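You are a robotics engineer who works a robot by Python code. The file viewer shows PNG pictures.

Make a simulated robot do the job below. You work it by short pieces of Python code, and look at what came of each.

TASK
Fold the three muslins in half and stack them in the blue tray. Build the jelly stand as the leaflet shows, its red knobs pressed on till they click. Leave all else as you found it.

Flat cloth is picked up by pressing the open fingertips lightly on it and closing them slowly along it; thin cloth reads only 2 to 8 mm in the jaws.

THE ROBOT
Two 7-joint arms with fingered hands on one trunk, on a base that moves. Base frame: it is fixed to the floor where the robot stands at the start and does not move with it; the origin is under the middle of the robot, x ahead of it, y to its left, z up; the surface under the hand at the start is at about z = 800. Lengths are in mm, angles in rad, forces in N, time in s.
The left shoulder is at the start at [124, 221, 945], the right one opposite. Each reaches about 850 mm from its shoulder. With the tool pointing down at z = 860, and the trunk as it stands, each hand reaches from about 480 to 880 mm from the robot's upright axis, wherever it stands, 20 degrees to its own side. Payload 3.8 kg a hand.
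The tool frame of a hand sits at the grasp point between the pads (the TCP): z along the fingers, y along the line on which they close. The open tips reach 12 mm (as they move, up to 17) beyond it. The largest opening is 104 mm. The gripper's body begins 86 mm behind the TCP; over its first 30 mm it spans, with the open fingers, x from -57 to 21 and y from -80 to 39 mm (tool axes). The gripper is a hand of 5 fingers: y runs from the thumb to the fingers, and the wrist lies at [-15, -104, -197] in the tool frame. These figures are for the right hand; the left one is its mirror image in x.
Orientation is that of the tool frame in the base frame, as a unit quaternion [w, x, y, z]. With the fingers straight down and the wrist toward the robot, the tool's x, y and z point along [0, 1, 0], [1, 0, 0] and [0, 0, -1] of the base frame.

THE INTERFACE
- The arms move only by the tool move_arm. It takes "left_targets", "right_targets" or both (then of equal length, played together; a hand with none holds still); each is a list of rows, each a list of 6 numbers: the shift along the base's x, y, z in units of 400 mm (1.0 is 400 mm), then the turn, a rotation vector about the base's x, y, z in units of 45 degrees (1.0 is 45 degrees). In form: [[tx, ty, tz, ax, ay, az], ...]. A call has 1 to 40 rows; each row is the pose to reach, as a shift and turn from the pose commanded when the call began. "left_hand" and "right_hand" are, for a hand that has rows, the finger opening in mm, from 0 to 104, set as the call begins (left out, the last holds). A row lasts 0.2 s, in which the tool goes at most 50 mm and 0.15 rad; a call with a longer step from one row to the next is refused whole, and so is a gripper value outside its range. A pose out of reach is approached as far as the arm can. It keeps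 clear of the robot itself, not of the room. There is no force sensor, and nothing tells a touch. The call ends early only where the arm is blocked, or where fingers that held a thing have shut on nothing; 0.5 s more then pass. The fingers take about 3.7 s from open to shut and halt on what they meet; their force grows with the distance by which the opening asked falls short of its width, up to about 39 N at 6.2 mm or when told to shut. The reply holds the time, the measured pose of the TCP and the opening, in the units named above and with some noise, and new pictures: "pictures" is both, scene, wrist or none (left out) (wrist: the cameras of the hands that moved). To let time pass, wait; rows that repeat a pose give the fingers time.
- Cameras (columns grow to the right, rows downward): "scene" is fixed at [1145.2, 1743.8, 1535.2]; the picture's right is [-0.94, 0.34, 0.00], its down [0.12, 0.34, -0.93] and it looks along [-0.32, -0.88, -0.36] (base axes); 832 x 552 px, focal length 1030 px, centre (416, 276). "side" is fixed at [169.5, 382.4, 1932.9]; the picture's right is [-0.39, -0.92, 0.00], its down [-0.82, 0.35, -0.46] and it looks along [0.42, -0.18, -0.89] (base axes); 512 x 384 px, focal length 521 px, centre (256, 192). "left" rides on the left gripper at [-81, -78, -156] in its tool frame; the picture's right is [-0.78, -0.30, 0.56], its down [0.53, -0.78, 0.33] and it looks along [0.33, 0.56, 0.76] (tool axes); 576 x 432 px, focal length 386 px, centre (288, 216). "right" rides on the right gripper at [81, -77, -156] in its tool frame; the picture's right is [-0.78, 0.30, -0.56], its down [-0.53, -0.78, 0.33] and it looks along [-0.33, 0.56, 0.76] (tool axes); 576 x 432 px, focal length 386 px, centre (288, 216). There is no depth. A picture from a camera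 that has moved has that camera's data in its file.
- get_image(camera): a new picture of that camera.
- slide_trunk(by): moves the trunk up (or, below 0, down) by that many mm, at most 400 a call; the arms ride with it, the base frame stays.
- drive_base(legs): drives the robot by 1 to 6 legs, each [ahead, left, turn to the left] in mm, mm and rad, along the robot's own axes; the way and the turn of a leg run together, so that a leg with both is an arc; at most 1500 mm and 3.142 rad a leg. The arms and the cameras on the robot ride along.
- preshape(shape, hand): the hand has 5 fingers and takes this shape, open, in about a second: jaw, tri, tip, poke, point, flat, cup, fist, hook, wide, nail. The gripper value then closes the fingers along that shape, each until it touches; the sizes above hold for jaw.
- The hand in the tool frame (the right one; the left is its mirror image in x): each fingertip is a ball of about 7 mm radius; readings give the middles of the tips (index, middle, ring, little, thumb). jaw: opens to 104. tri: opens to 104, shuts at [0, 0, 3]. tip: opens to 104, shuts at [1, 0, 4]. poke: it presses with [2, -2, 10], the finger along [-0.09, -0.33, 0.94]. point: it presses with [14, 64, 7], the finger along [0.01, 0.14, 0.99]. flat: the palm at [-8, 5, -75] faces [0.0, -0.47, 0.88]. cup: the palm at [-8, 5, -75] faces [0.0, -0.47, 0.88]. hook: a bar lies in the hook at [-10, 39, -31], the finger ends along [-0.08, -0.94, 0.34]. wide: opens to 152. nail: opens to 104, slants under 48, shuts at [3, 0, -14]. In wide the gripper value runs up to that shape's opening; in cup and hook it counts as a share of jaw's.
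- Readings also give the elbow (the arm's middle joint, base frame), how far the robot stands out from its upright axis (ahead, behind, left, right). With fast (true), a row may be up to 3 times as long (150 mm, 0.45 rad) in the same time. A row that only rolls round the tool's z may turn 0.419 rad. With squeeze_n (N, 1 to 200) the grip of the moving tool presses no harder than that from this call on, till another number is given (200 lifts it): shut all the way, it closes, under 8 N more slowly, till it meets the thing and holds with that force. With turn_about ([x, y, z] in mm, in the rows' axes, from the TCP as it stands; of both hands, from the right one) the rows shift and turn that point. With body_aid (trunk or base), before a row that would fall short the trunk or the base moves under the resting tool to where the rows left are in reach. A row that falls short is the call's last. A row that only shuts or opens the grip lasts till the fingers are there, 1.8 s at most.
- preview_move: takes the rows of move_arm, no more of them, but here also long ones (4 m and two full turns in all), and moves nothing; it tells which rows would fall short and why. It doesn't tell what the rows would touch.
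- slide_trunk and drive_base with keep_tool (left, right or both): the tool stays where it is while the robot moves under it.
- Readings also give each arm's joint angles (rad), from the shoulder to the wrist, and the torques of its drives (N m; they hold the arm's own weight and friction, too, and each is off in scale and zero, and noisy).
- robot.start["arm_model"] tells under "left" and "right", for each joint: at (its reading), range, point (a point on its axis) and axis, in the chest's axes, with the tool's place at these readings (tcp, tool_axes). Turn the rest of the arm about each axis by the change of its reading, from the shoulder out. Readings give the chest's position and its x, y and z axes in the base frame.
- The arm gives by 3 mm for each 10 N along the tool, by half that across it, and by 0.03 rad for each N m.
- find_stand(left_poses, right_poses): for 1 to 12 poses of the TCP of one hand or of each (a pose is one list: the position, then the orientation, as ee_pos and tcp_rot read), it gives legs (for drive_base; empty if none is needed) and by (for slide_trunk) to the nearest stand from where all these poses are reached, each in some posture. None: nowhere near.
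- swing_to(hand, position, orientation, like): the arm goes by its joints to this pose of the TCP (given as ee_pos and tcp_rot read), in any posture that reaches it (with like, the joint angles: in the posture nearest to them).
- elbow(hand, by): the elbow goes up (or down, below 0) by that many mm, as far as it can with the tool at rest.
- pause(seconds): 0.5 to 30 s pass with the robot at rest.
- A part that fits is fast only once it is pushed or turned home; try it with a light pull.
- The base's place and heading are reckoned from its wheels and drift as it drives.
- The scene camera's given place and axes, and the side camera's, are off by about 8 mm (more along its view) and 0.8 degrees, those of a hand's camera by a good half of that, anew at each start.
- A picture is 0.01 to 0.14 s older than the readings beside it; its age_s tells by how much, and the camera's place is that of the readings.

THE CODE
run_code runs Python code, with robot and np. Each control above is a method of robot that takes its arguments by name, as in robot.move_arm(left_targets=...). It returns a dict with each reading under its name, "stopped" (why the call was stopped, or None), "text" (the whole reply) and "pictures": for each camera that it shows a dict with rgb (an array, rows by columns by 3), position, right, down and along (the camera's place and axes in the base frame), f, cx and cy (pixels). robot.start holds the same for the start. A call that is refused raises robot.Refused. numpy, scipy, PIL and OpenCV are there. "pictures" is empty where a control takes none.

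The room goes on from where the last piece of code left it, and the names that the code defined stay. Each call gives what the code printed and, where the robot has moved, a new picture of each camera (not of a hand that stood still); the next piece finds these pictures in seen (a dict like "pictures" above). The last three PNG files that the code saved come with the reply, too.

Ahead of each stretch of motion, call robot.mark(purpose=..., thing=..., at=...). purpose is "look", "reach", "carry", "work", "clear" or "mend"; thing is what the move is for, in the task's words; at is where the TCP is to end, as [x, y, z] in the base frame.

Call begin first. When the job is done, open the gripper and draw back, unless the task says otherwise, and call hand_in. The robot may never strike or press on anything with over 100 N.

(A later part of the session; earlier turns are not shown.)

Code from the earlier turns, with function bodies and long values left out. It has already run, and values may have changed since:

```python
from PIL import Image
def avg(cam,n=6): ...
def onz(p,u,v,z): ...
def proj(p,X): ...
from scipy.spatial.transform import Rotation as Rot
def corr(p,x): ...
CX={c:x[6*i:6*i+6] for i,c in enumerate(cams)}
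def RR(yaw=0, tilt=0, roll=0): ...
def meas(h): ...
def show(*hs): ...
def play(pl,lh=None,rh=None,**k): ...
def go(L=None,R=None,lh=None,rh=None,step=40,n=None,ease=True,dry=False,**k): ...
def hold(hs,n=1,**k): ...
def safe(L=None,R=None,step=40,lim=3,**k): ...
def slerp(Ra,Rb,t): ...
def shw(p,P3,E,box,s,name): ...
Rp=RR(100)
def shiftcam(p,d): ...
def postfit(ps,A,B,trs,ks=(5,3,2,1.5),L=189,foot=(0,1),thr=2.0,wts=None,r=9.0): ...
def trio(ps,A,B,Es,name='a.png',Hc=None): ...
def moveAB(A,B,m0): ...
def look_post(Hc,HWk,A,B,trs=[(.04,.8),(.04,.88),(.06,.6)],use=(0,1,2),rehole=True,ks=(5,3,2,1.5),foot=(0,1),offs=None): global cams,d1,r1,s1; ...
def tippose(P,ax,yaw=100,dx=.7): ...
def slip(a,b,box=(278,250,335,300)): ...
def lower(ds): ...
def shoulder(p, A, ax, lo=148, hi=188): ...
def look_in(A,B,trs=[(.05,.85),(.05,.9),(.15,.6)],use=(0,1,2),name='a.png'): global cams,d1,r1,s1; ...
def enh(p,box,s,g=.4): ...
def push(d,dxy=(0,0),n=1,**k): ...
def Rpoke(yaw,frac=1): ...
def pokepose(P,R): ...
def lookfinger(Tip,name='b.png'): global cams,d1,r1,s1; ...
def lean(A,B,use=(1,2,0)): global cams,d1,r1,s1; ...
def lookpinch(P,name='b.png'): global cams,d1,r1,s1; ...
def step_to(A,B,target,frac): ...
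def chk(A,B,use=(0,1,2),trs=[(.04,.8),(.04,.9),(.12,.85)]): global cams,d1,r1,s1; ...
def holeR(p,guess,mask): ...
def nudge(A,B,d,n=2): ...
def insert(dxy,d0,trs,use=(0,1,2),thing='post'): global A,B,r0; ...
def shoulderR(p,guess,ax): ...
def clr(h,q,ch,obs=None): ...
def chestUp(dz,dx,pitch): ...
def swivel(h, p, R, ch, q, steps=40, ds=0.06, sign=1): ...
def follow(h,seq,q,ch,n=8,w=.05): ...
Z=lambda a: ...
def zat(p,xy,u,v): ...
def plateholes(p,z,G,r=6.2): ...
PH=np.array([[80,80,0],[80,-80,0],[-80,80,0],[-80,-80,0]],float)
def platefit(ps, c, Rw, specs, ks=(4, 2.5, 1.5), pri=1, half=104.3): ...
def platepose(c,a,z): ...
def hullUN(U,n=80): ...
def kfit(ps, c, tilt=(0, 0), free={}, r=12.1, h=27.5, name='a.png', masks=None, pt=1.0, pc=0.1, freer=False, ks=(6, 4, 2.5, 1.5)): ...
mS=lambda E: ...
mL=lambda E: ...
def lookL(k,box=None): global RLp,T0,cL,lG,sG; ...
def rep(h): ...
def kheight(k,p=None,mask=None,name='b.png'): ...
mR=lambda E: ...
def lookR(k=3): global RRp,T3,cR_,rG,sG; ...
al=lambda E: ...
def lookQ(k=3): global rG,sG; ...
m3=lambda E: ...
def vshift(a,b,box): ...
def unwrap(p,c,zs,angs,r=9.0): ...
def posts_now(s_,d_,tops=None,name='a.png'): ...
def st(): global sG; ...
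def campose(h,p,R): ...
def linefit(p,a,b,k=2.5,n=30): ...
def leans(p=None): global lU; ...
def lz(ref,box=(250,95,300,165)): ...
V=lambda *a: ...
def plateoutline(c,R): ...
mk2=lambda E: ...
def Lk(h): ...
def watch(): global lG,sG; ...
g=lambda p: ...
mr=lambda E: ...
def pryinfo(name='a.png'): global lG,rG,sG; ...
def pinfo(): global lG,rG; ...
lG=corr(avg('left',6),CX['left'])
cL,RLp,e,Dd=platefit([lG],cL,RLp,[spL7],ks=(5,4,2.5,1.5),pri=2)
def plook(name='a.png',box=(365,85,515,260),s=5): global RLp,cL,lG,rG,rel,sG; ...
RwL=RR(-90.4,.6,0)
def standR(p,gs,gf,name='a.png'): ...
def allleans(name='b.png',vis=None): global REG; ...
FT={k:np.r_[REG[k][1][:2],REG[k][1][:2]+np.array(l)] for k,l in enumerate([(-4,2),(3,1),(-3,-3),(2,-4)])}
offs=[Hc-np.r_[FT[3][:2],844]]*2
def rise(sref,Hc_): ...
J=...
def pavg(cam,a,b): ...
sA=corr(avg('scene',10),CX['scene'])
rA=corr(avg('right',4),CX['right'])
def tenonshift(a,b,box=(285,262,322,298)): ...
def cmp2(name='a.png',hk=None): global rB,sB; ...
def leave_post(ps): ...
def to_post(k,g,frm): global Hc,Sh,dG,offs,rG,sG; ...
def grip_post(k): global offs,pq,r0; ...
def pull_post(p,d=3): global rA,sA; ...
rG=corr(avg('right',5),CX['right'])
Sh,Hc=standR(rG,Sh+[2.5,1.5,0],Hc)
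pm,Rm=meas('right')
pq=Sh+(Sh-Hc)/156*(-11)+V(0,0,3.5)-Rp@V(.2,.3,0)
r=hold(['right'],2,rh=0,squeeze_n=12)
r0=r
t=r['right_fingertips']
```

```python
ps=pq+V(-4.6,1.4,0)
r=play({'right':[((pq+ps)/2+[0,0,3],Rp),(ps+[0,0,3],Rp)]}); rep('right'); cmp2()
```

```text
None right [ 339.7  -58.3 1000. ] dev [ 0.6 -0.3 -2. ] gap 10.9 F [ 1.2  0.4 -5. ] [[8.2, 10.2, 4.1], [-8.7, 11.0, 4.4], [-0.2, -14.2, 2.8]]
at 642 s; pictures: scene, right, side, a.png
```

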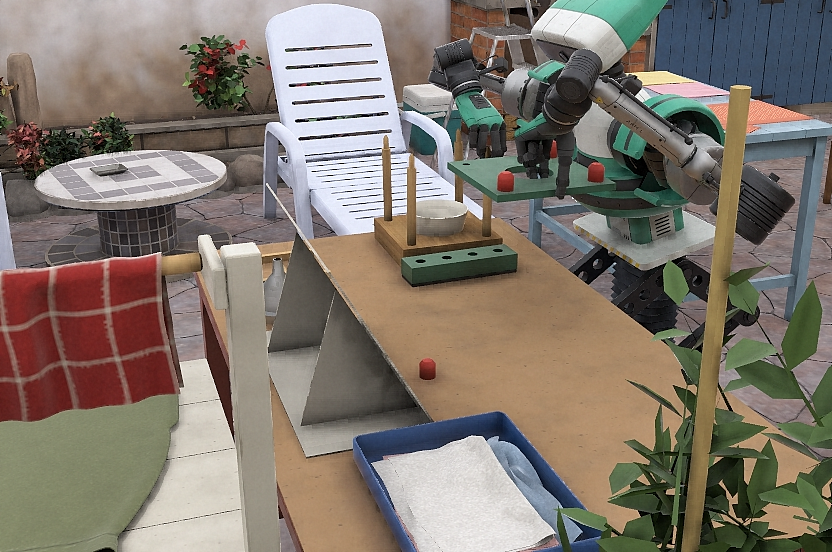

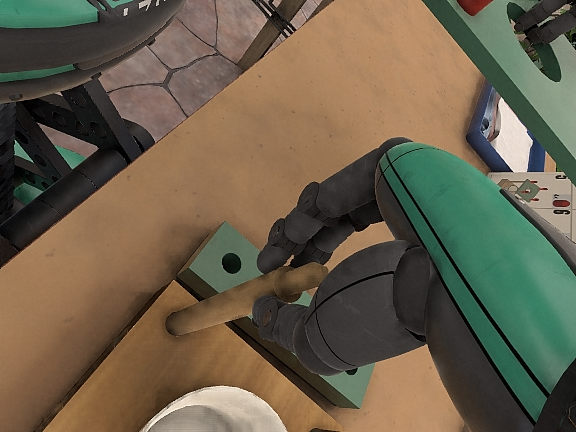

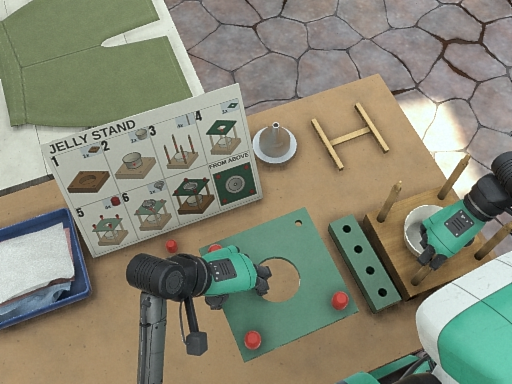

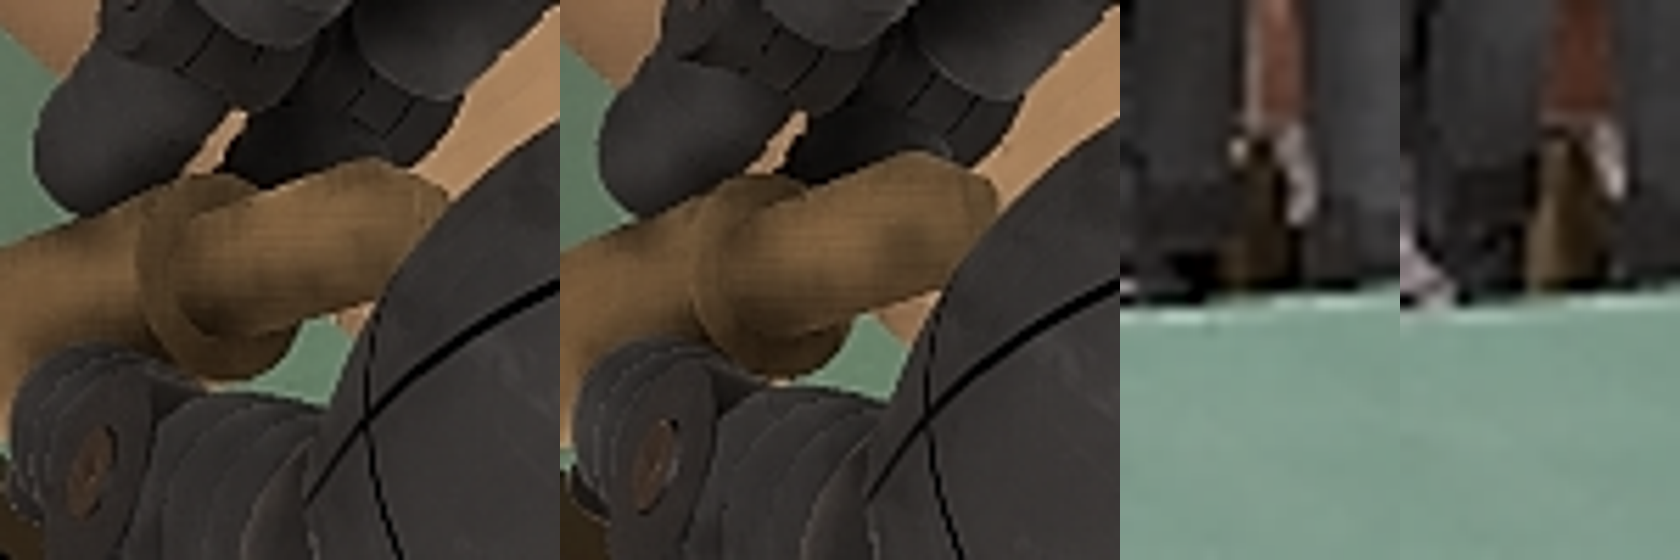

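```python
print([(i,f.split('_')[1][:2]) for i,f in J if 2670<=i<=2830])
```

```text
[(2670, 'sc'), (2671, 'si'), (2672, 'si'), (2673, 'si'), (2674, 'si'), (2675, 'si'), (2676, 'si'), (2677, 'le'), (2677, 'ri'), (2677, 'sc'), (2677, 'si'), (2682, 'le'), (2682, 'ri'), (2682, 'sc'), (2682, 'si'), (2685, 'le'), (2686, 'le'), (2687, 'le'), (2688, 'le'), (2689, 'le'), (2690, 'le'), (2691, 'le'), (2692, 'le'), (2693, 'le'), (2694, 'le'), (2695, 'le'), (2695, 'ri'), (2695, 'sc'), (2695, 'si'), (2696, 'si'), (2697, 'si'), (2698, 'si'), (2699, 'si'), (2700, 'si'), (2701, 'si'), (2702, 'si'), (2703, 'si'), (2704, 'si'), (2705, 'si'), (2706, 'sc'), (2707, 'sc'), (2708, 'sc'), (2709, 'sc'), (2710, 'sc'), (2711, 'sc'), (2712, 'sc'), (2713, 'sc'), (2714, 'ri'), (2715, 'ri'), (2716, 'ri'), (2717, 'ri'), (2718, 'ri'), (2719, 'ri'), (2720, 'le'), (2721, 'le'), (2722, 'le'), (2723, 'le'), (2724, 'le'), (2725, 'le'), (2727, 'sc'), (2728, 'sc'), (2729, 'sc'), (2730, 'sc'), (2731, 'sc'), (2732, 'sc'), (2733, 'sc'), (2734, 'sc'), (2735, 'le'), (2736, 'le'), (2737, 'le'), (2738, 'le'), (2739, 'le'), (2740, 'le'), (2742, 'sc'), (2743, 'sc'), (2744, 'sc'), (2745, 'sc'), (2746, 'sc'), (2747, 'sc'), (2748, 'sc'), (2749, 'sc'), (2750, 'le'), (2751, 'le'), (2752, 'le'), (2753, 'le'), (2754, 'le'), (2755, 'le'), (2756, 'le'), (2756, 'ri'), (2756, 'sc'), (2756, 'si'), (2758, 'sc'), (2759, 'sc'), (2760, 'sc'), (2761, 'sc'), (2762, 'sc'), (2763, 'sc'), (2764, 'sc'), (2765, 'sc'), (2766, 'le'), (2767, 'le'), (2768, 'le'), (2769, 'le'), (2770, 'le'), (2771, 'le'), (2772, 'si'), (2773, 'si'), (2774, 'si'), (2775, 'si'), (2776, 'si'), (2777, 'si'), (2778, 'si'), (2779, 'si'), (2780, 'le'), (2780, 'ri'), (2780, 'sc'), (2780, 'si'), (2783, 'le'), (2784, 'le'), (2785, 'le'), (2786, 'le'), (2787, 'le'), (2788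, 'le'), (2791, 'ri'), (2792, 'ri'), (2793, 'ri'), (2794, 'ri'), (2795, 'le'), (2795, 'ri'), (2795, 'sc'), (2795, 'si'), (2798, 'le'), (2799, 'le'), (2800, 'le'), (2801, 'le'), (2802, 'le'), (2803, 'le'), (2805, 'le'), (2806, 'le'), (2807, 'le'), (2808, 'le'), (2809, 'le'), (2810, 'le'), (2812, 'le'), (2813, 'le'), (2814, 'le'), (2815, 'le'), (2816, 'le'), (2817, 'le'), (2818, 'le'), (2818, 'ri'), (2818, 'sc'), (2818, 'si'), (2819, 'sc'), (2820, 'sc'), (2821, 'sc'), (2822, 'sc'), (2823, 'sc'), (2824, 'sc'), (2825, 'si'), (2826, 'si'), (2827, 'si'), (2828, 'si'), (2829, 'si'), (2830, 'si')]
at 642 s; pictures: none, as the robot has not moved
```

```python
U_=pavg('left',2685,2694); U2=pavg('left',2720,2725); Dn=pavg('left',2735,2740); Dn2=pavg('left',2766,2771)
g=lambda a:Image.fromarray(np.uint8(255*(a/255.)**.6))
o=Image.new('RGB',(1760,900))
for i,a in enumerate((U_,U2,Dn,Dn2)): o.paste(g(a).crop((400,0,540,180)).resize((440,566),Image.BICUBIC),(440*i,0)); o.paste(g(a).crop((410,0,490,60)).resize((440,330),Image.BICUBIC),(440*i,570))
o.save('a.png')
```

```text
left 2685 2694 10
left 2720 2725 6
left 2735 2740 6
left 2766 2771 6
at 642 s; pictures: a.png
```

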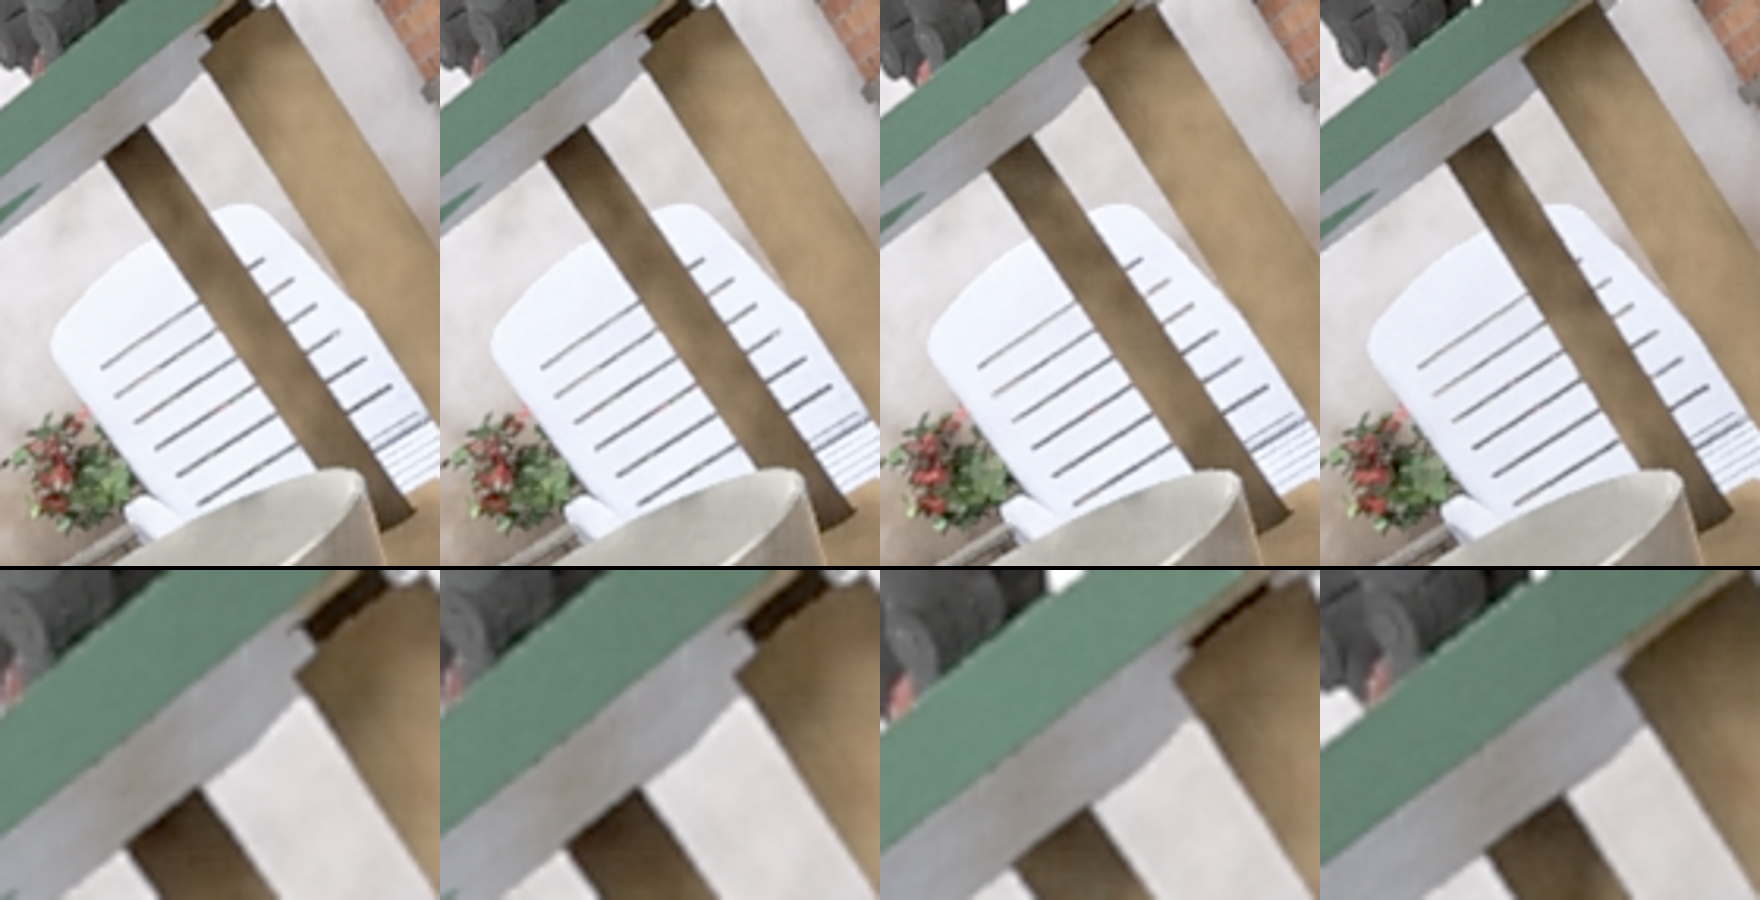

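```python
leave_post(ps); to_post(0,V(499,-63),ps)
Sh,Hc=standR(rG,V(498,-63),V(500.5,-63)); allleans()
```

```text
None right [339.  -57.7 998.7] dev [-0.1  0.3 -0.3] gap 31.7 F [0.7 0.4 0.1] [[9.1, 22.6, 4.0], [-8.5, 23.1, 3.9], [1.0, -23.7, 2.9]]
right [ 498.4  -63.3 1052.5] ypr [100.2   0.1  -0.1] gap 31.7 dev [-0.6 -0.3  0.5] q [2.053, 0.833, -1.363, 1.716, 2.253, -1.454, -0.747] tq [12.4, -0.78, 7.87, -1.57, 0.5, 0.59, -0.18] elbow [328.9, -395.1, 1129.1]
base [39.7, 20.1, 0.001] chest [79.2, 21.6, 1079.3] t 647.2
shoulder [ 499.   -61.2 1006.5] foot [501.5 -61.7 850.5] lean [-2.5  0.5] 0.15
0 foot [506.2 -71.6] lean [-1.7 -0.3] 0.09
1 foot [ 501.2 -231.8] lean [1.8 1.4] 0.11
2 foot [346.  -68.8] lean [-0.6  6. ] 0.14
3 foot [ 341.2 -227.2] lean [1.7 0.7] 0.08
at 647 s; pictures: scene, right, side, a.png, b.png
```

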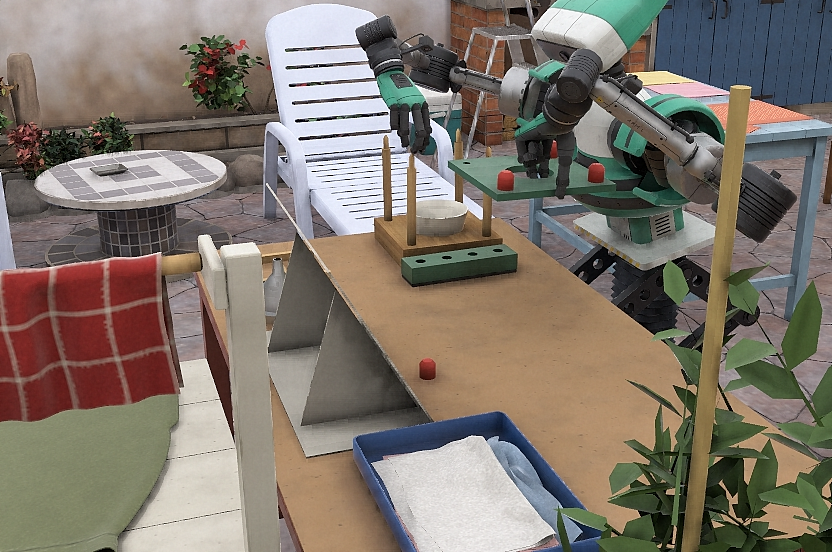

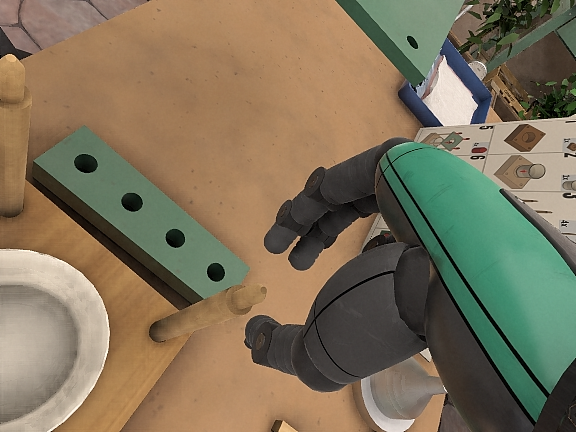

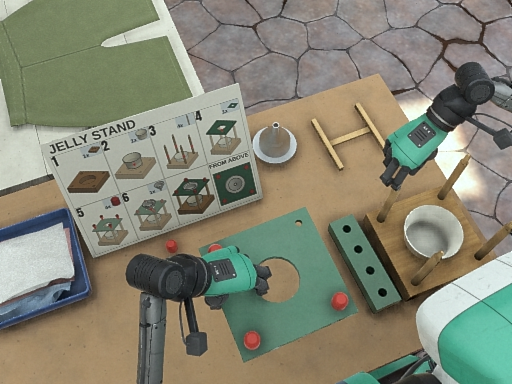

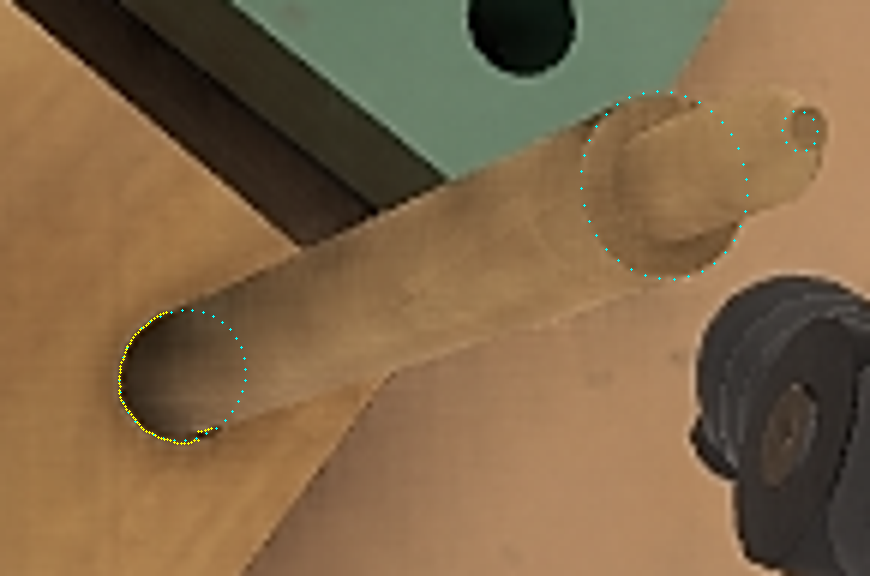

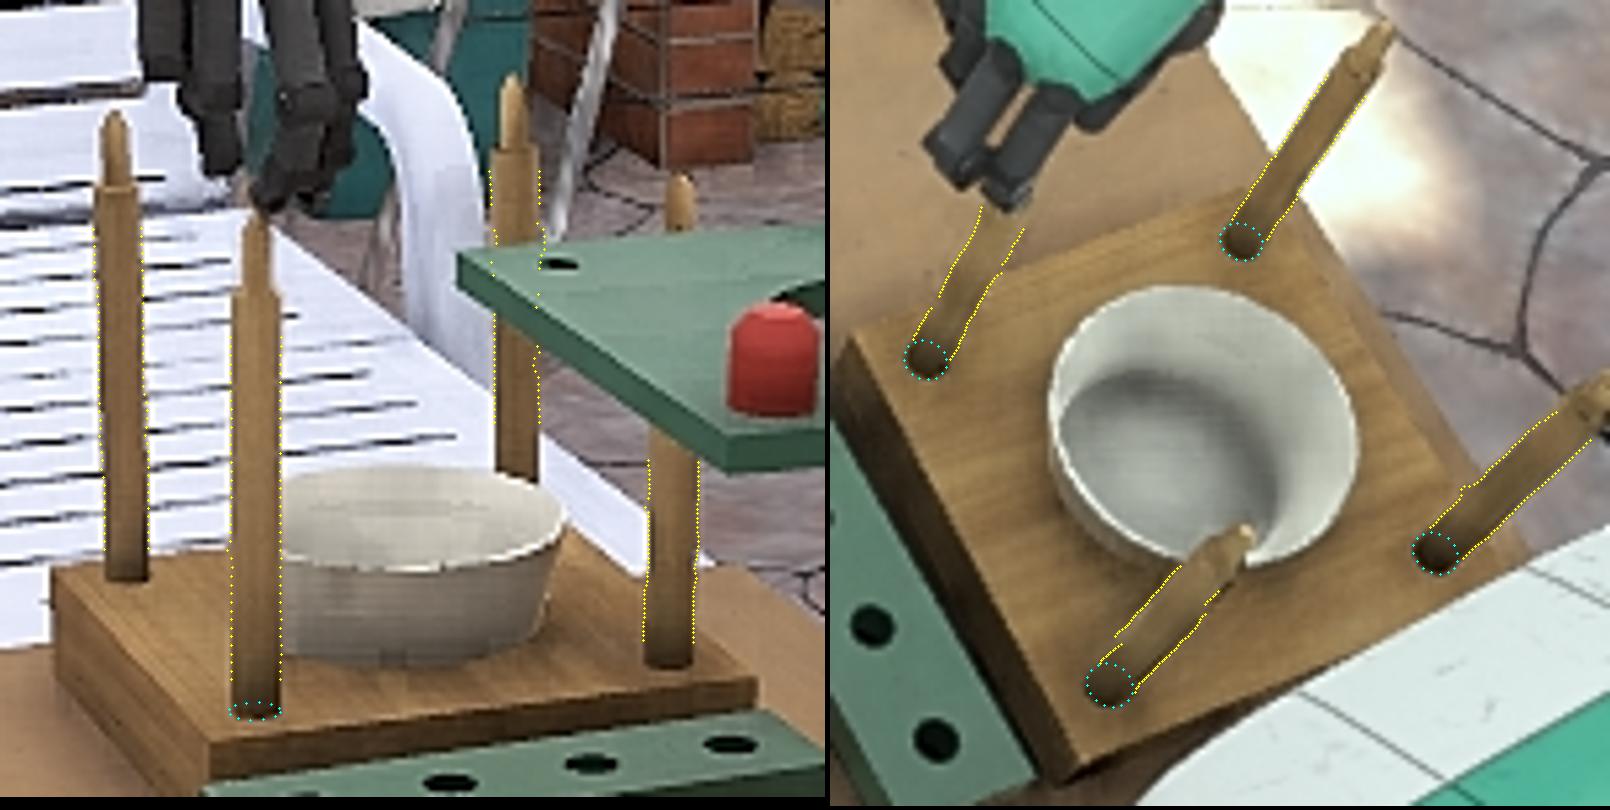

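```python
def grip_post(k):
    global pq,r0,offs,Sh,Hc,rG
    offs=[Hc-np.r_[FT[k][:2],844]]*2
    pq=Sh+(Sh-Hc)/156*(-11)+V(.3,0,3.5)-Rp@V(.2,.3,0)
    r=go(None,[(np.r_[pq[:2],1030],Rp),(pq,Rp)],n=5,rh=28); r0=r
    rG=corr(avg('right',5),CX['right']); Sh,Hc=standR(rG,Sh,Hc,'b.png'); pm,Rm=meas('right'); st_=Rm.T@(Sh-(Sh-Hc)*.07-pm); print('shank in tool',st_.round(1))
    if r['stopped'] or abs((pm-pq)[2])>2 or np.abs(st_[:2]).max()>2.5: rep('right'); return False
    pq=pq+Rp@np.r_[st_[:2]-[.2,.3],0]
    r=play({'right':[(pq,Rp)]*2},rh=0,squeeze_n=12); rep('right'); r0=r; t=r['right_fingertips']; return abs(t[0][1]-t[1][1])<5
if grip_post(0):
    ps=pq+np.r_[V(-1,0)-(Sh-Hc)[:2],0]*.92
    r=play({'right':[(ps,Rp)]}); pull_post(ps)
```

```text
shoulder [ 499.8  -61.2 1006.5] foot [502.2 -61.6 850.5] lean [-2.5  0.4] 0.12
shank in tool [-0.2  0.3  3.7]
None right [500.  -61.6 999.5] dev [-0.1 -0.1  0.5] gap 8.8 F [ 0.7  0.5 -0.7] [[8.6, 10.1, 3.9], [-8.1, 11.4, 5.3], [0.4, -14.1, 3.3]]
None right [ 501.9  -61.8 1000. ] dev [ 0.4  0.1 -2. ] gap 8.6 F [-0.8  0.2 -3.3] [[8.6, 10.1, 3.9], [-8.1, 11.4, 5.3], [0.4, -14.1, 3.3]]
TCP rose 0.6
at 652 s; pictures: scene, right, side, b.png, a.png
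```

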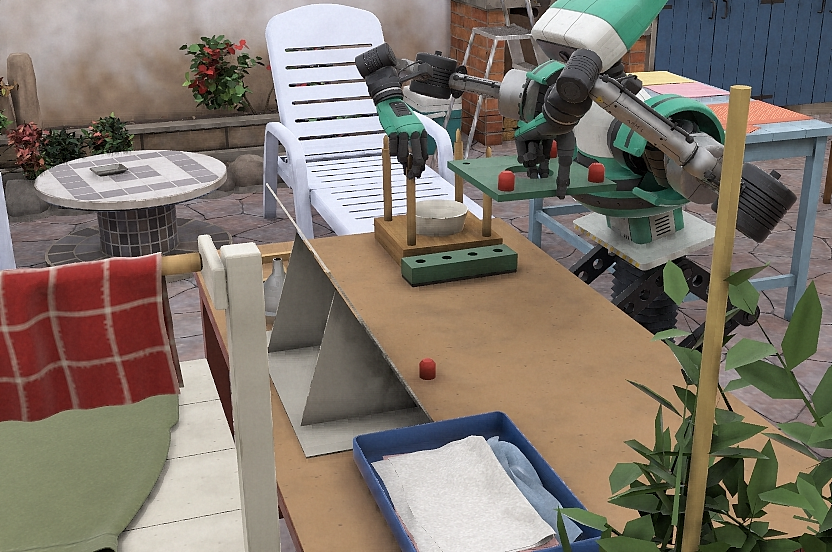

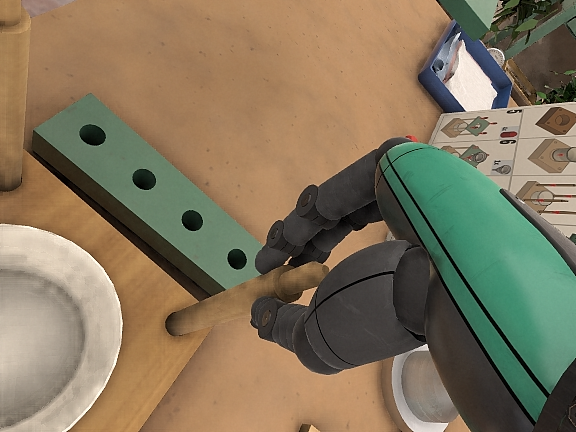

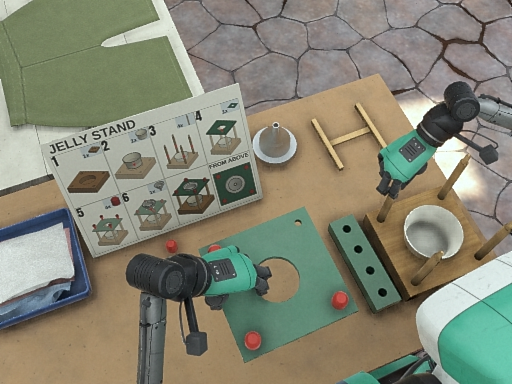

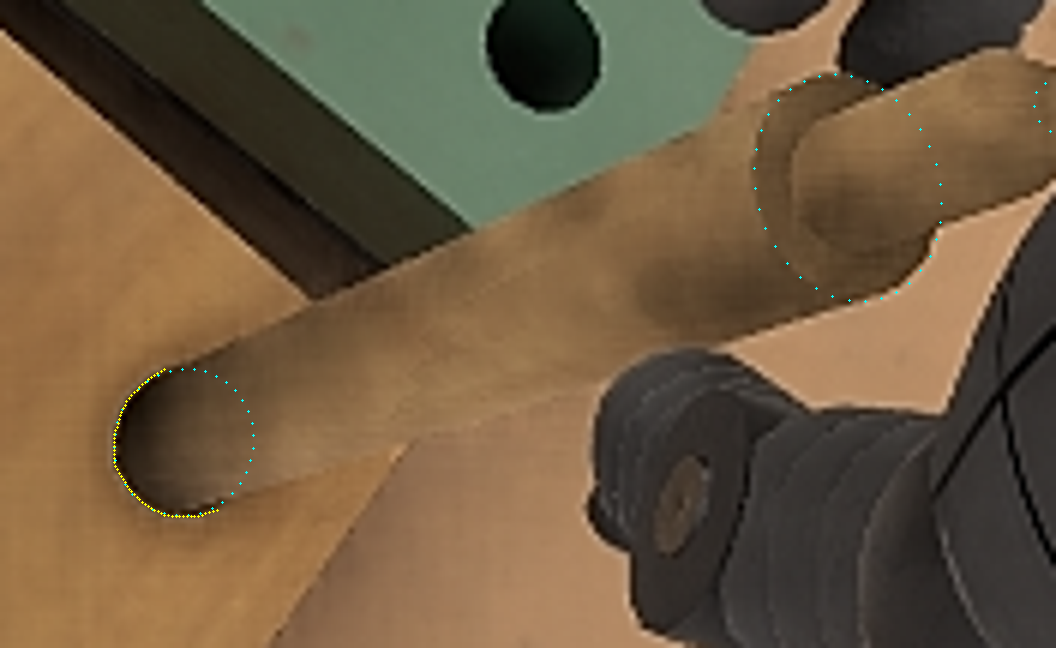

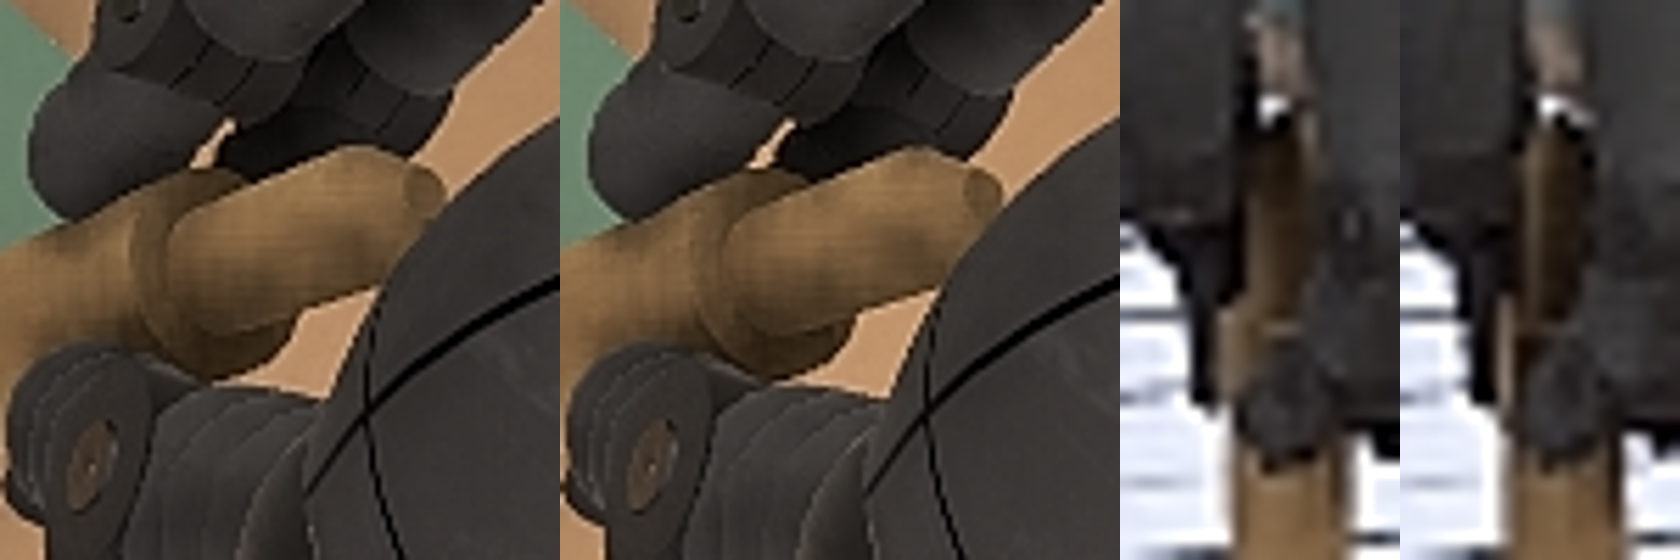

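```python
leave_post(ps); to_post(1,V(498,-220.5),ps)
Sh,Hc=standR(rG,V(498.5,-220),V(497.5,-222),'c.png')
if abs(Sh-Hc)[:2].max()<6 and grip_post(1):
    ps=pq+np.r_[V(-1,0)-(Sh-Hc)[:2],0]*.92
    r=play({'right':[(ps,Rp)]}); pull_post(ps)
```

```text
None right [501.7 -62.  999.2] dev [ 0.2 -0.1  0.2] gap 31.1 F [-0.4 -0.   0.1] [[9.3, 23.2, 4.9], [-7.7, 23.0, 4.0], [-0.1, -24.5, 3.6]]
right [ 497.7 -220.7 1051.4] ypr [100.1  -0.   -0.3] gap 31.1 dev [-0.3 -0.2 -0.6] q [2.044, 1.143, -1.346, 1.651, 2.311, -1.695, -1.025] tq [11.19, -1.67, 7.07, -1.2, 0.53, 0.21, -0.19] elbow [262.1, -453.0, 1109.1]
base [39.7, 20.1, 0.001] chest [79.5, 21.4, 1077.6] t 656.6
shoulder [ 499.5 -221.8 1006.5] foot [ 498.6 -221.8  850.5] lean [0.9 0.1] 0.21
shoulder [ 499.  -222.2 1006.5] foot [ 498.5 -222.3  850.5] lean [0.5 0. ] 0.14
shank in tool [ 0.7 -0.   3. ]
None right [ 499.4 -222.5  998.5] dev [-0.1 -0.1 -0.5] gap 9.4 F [ 0.3  0.1 -1.5] [[9.0, 10.9, 3.5], [-9.2, 10.5, 3.9], [0.3, -14.1, 3.6]]
None right [ 498.  -222.3 1000.7] dev [-0.1  0.2 -1.3] gap 8.2 F [-0.4 -0.5 -4.9] [[9.0, 10.9, 3.5], [-8.7, 12.0, 4.8], [-0.4, -13.2, 3.0]]
TCP rose 1.8
at 662 s; pictures: scene, right, side, c.png, b.png, a.png
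```

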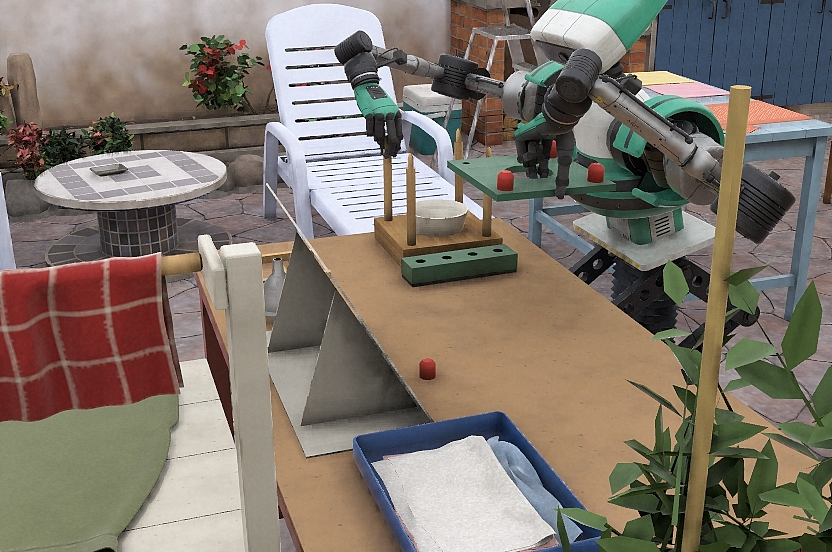

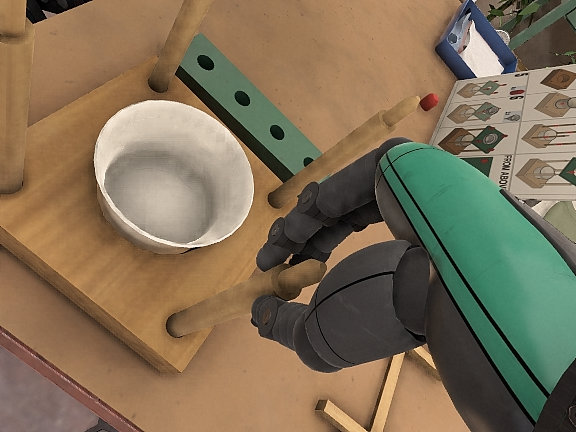

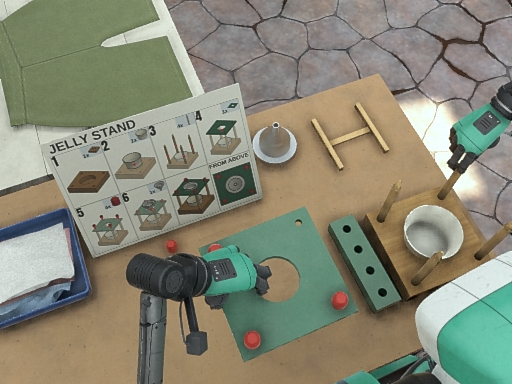

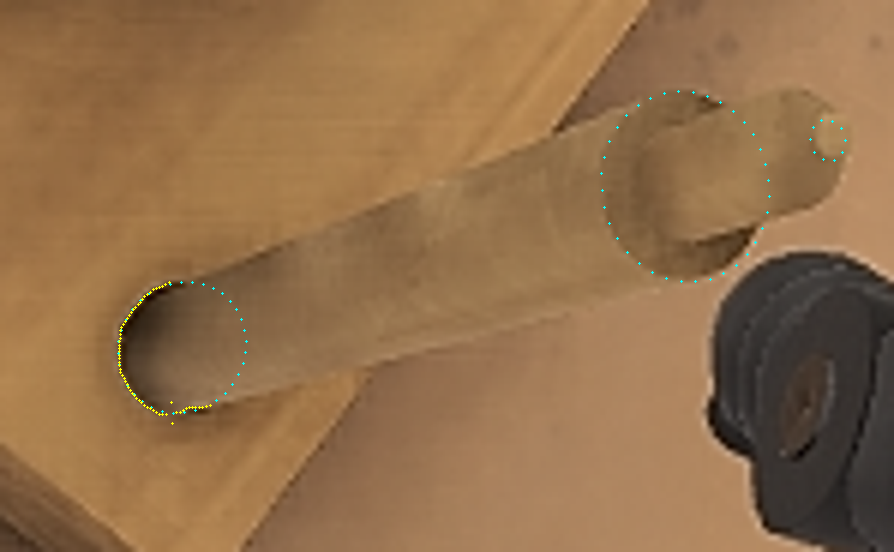

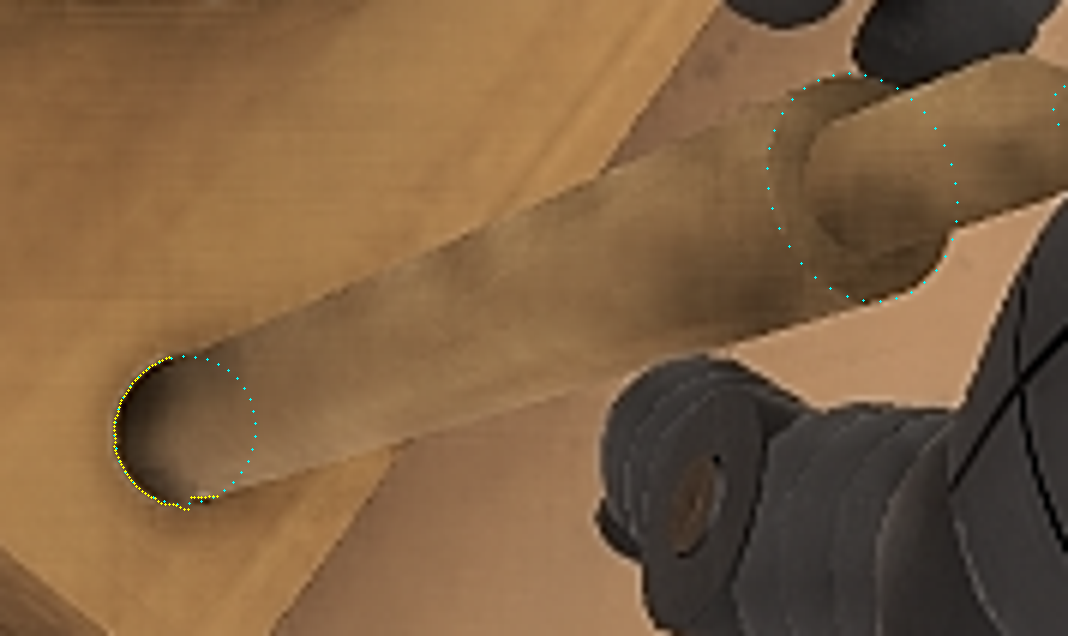

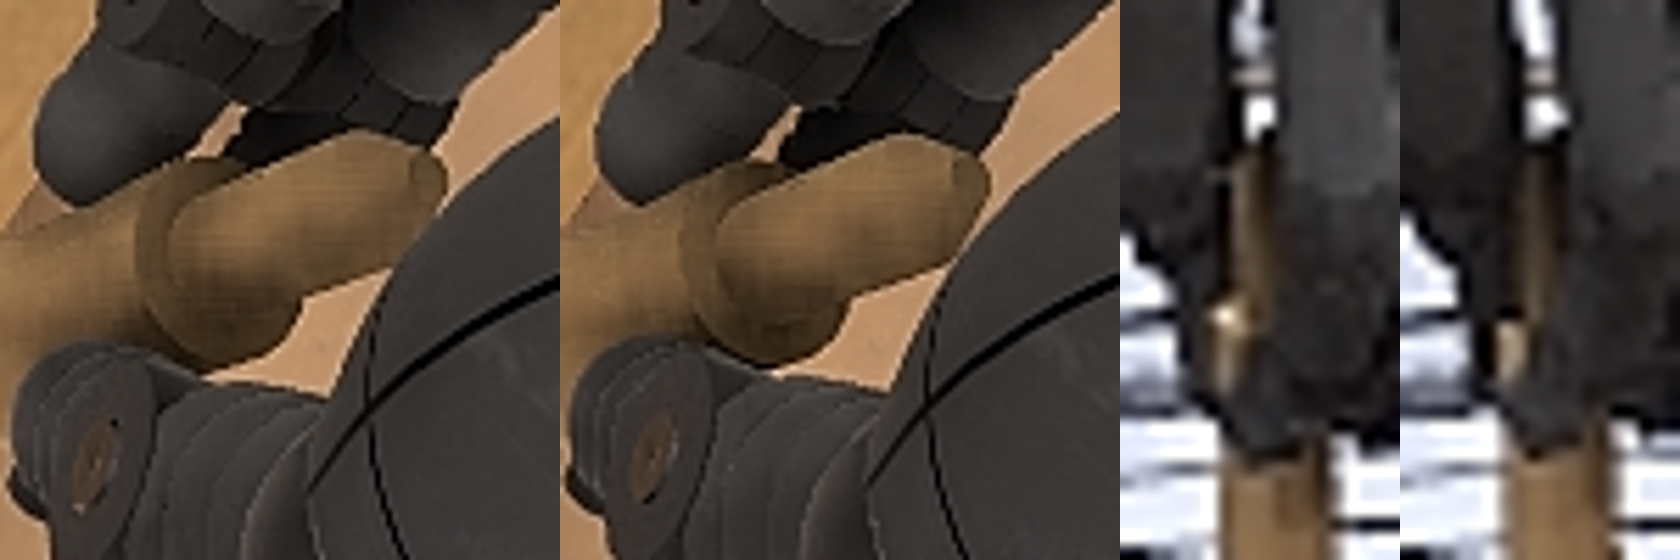

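```python
leave_post(ps)
RwB=RR(-91.95,.6,0); pwB=V(419.6,-71.7,1013.4)
robot.mark(purpose='carry',thing='jelly stand top plate',at=list(pwB+[0,0,36]))
Lw=[(V(412,200,1066),slerp(RwL,RwB,.3)),(V(418,10,1064),slerp(RwL,RwB,.8)),(pwB+[0,8,46],RwB),(pwB+[0,0,37],RwB)]
Rw=[(np.r_[ps[:2],1060],Rp),(V(475,-255,1112),Rp),(V(462,-268,1124),Rp),(V(460,-270,1125),Rp)]
print(safe(Lw,Rw,step=28))
r=go(Lw,Rw,step=28); show(); plook()
```

```text
None right [ 497.8 -222.2  999.4] dev [-0.3  0.3  0.4] gap 30.0 F [-0.8 -0.7  2.6] [[8.8, 22.8, 5.3], [-8.6, 22.8, 4.3], [-0.6, -23.6, 3.2]]
clear {('right', 'posts'): (52, 'palm_i', 0)} ikerr {'left': np.float64(0.0), 'right': np.float64(0.0)} {'left': array([ 1.84,  0.36, -1.08,  1.85,  1.8 , -1.39, -0.06]), 'right': array([ 2.17,  1.18, -1.28,  1.56,  2.39, -1.91, -0.97])}
True
left [ 419.4  -71.8 1050.6] ypr [-91.9   0.7  -0.1] gap 50.2 dev [-0.2 -0.1  0.2] q [1.765, 0.321, -1.004, 1.848, 1.735, -1.456, -0.052] tq [11.85, -0.07, 13.67, -0.15, 0.12, 1.0, 0.1] elbow [401.8, 313.0, 1075.0]
right [ 460.2 -270.3 1125.4] ypr [100.1   0.2   0.1] gap 30.0 dev [ 0.2 -0.3  0.4] q [2.135, 1.182, -1.234, 1.56, 2.384, -1.922, -0.963] tq [9.89, -2.71, 5.97, -0.89, 0.57, 0.28, -0.21] elbow [246.0, -459.0, 1124.1]
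base [39.7, 20.1, 0.001] chest [79.3, 21.5, 1079.2] t 669.2
plate [ 415.8 -144.3 1052.5] [-0.1  -1.44 -2.54] 0.13 in tool [-1.1 72.6 -1.1]
at 669 s; pictures: scene, right, left, side, a.png
```

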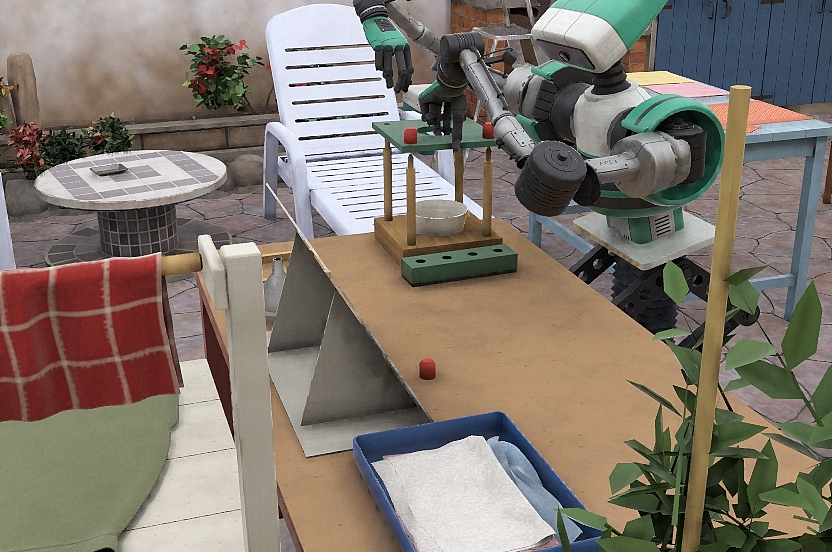

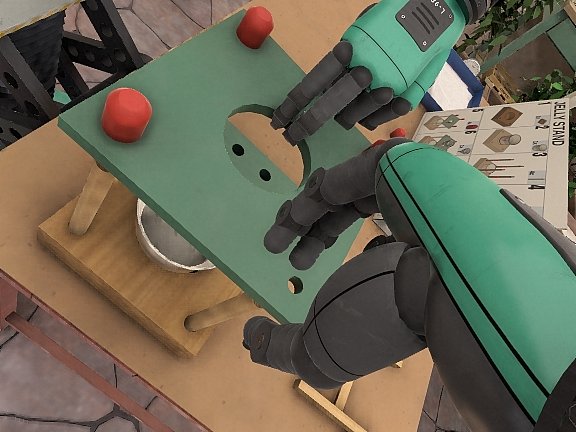

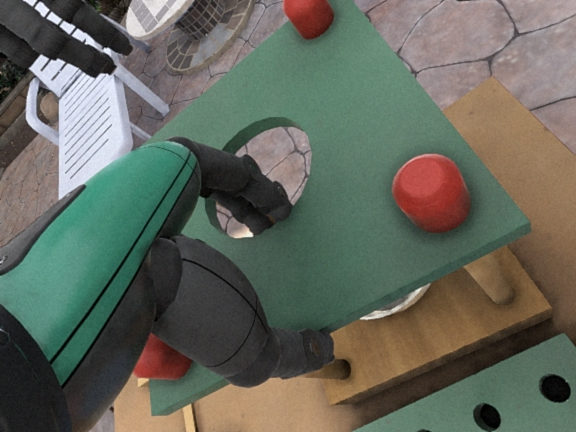

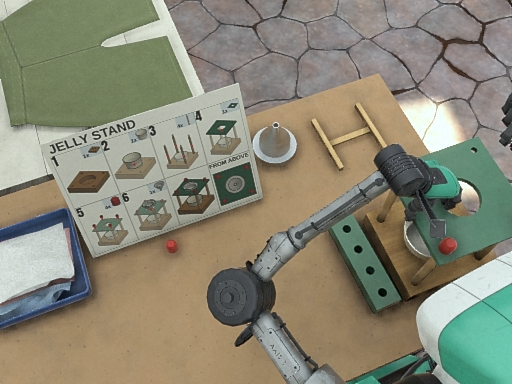

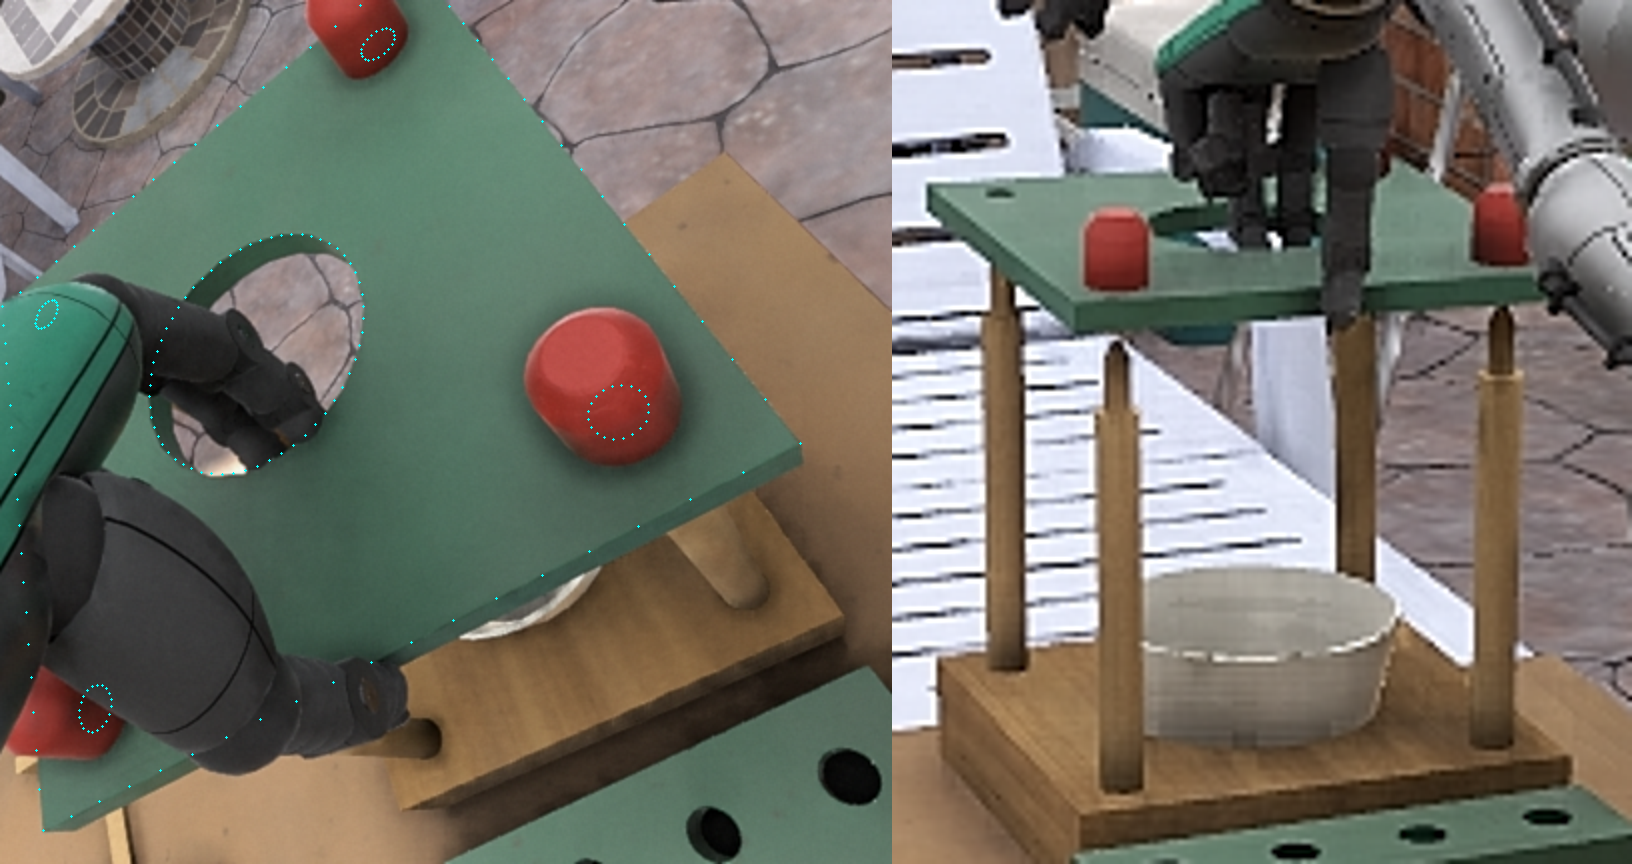

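```python
rG=corr(avg('right',6),CX['right'])
spR5=[('c',lambda U:(U[:,0]<268)|(U[:,1]>150)&(U[:,0]<298)),('h',1),('e',[-100,-104.3,0],[80,-104.3,0]),('e',[-100,-104.3,-12],[70,-104.3,-12]),('e',[-104.3,-100,0],[-104.3,100,0]),('e',[-100,104.3,0],[-92,104.3,0]),('e',[-55,104.3,0],[-25,104.3,0]),('e',[104.3,-60,0],[104.3,0,0])]
cR_,RRp,e,Dd=platefit([rG],V(418,-140,1054.5),Rot.from_euler('xyz',[0,-1.4,-1.8],degrees=True).as_matrix(),[spR5],ks=(6,4,2.5,1.5)); print(cR_.round(1),Rot.from_matrix(RRp).as_euler('xyz',degrees=True).round(2),e)
TOP={0:V(501.4,-61.7),1:V(497.6,-222.2),2:V(339.3,-58),3:V(336.7,-217.5)}
for k in range(4): h=cR_+RRp@(PH[k]-[0,0,12]); print(k,h.round(1),'hole-tip',(h[:2]-TOP[k]).round(1))
shw(rG,plateoutline(cR_,RRp),np.vstack([d[1] for d in Dd]),(30,0,420,380),2.6,'b.png');
for k,cam,c_,R_,rr,mk_ in ((3,rG,cR_,RRp,12.75,None),(2,rG,cR_,RRp,12.75,None),(2,lG,cL,RLp,12.9,None),(0,lG,cL,RLp,12.9,lambda E:(E[:,1]>368)|(E[:,0]<140)&(E[:,1]>362))):
    h=c_+R_@PH[k]; u=R_[:,2]; x,e=kfit([cam],h,tilt=u[:2],free={0:(0,0)},r=rr,h=27.8,pc=50,pt=50,ks=(5,3,2,1.5),name=None,masks=[mk_])
    uv=proj(cam,h+u*10)+x[7:9]; P=onz(cam,*uv,(h+u*10)[2]); print('knob',k,'off hole',(P-h-u*10)[:2].round(1),e)
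```

```text
[ 421.1 -139.2 1055.9] [ 0.33 -2.51 -3.01] 0.15
0 [ 505.6  -63.4 1047.9] hole-tip [ 4.2 -1.7]
1 [ 497.3 -223.2 1046.9] hole-tip [-0.3 -1. ]
2 [ 346.   -55.  1040.9] hole-tip [6.7 3. ]
3 [ 337.7 -214.8 1039.9] hole-tip [1.  2.7]
knob 3 off hole [1.5 0.6] 0.1
knob 2 off hole [-0.3 -0.3] 0.11
knob 2 off hole [-0.  -0.6] 0.12
knob 0 off hole [0.4 0.3] 0.06
at 669 s; pictures: b.png
```

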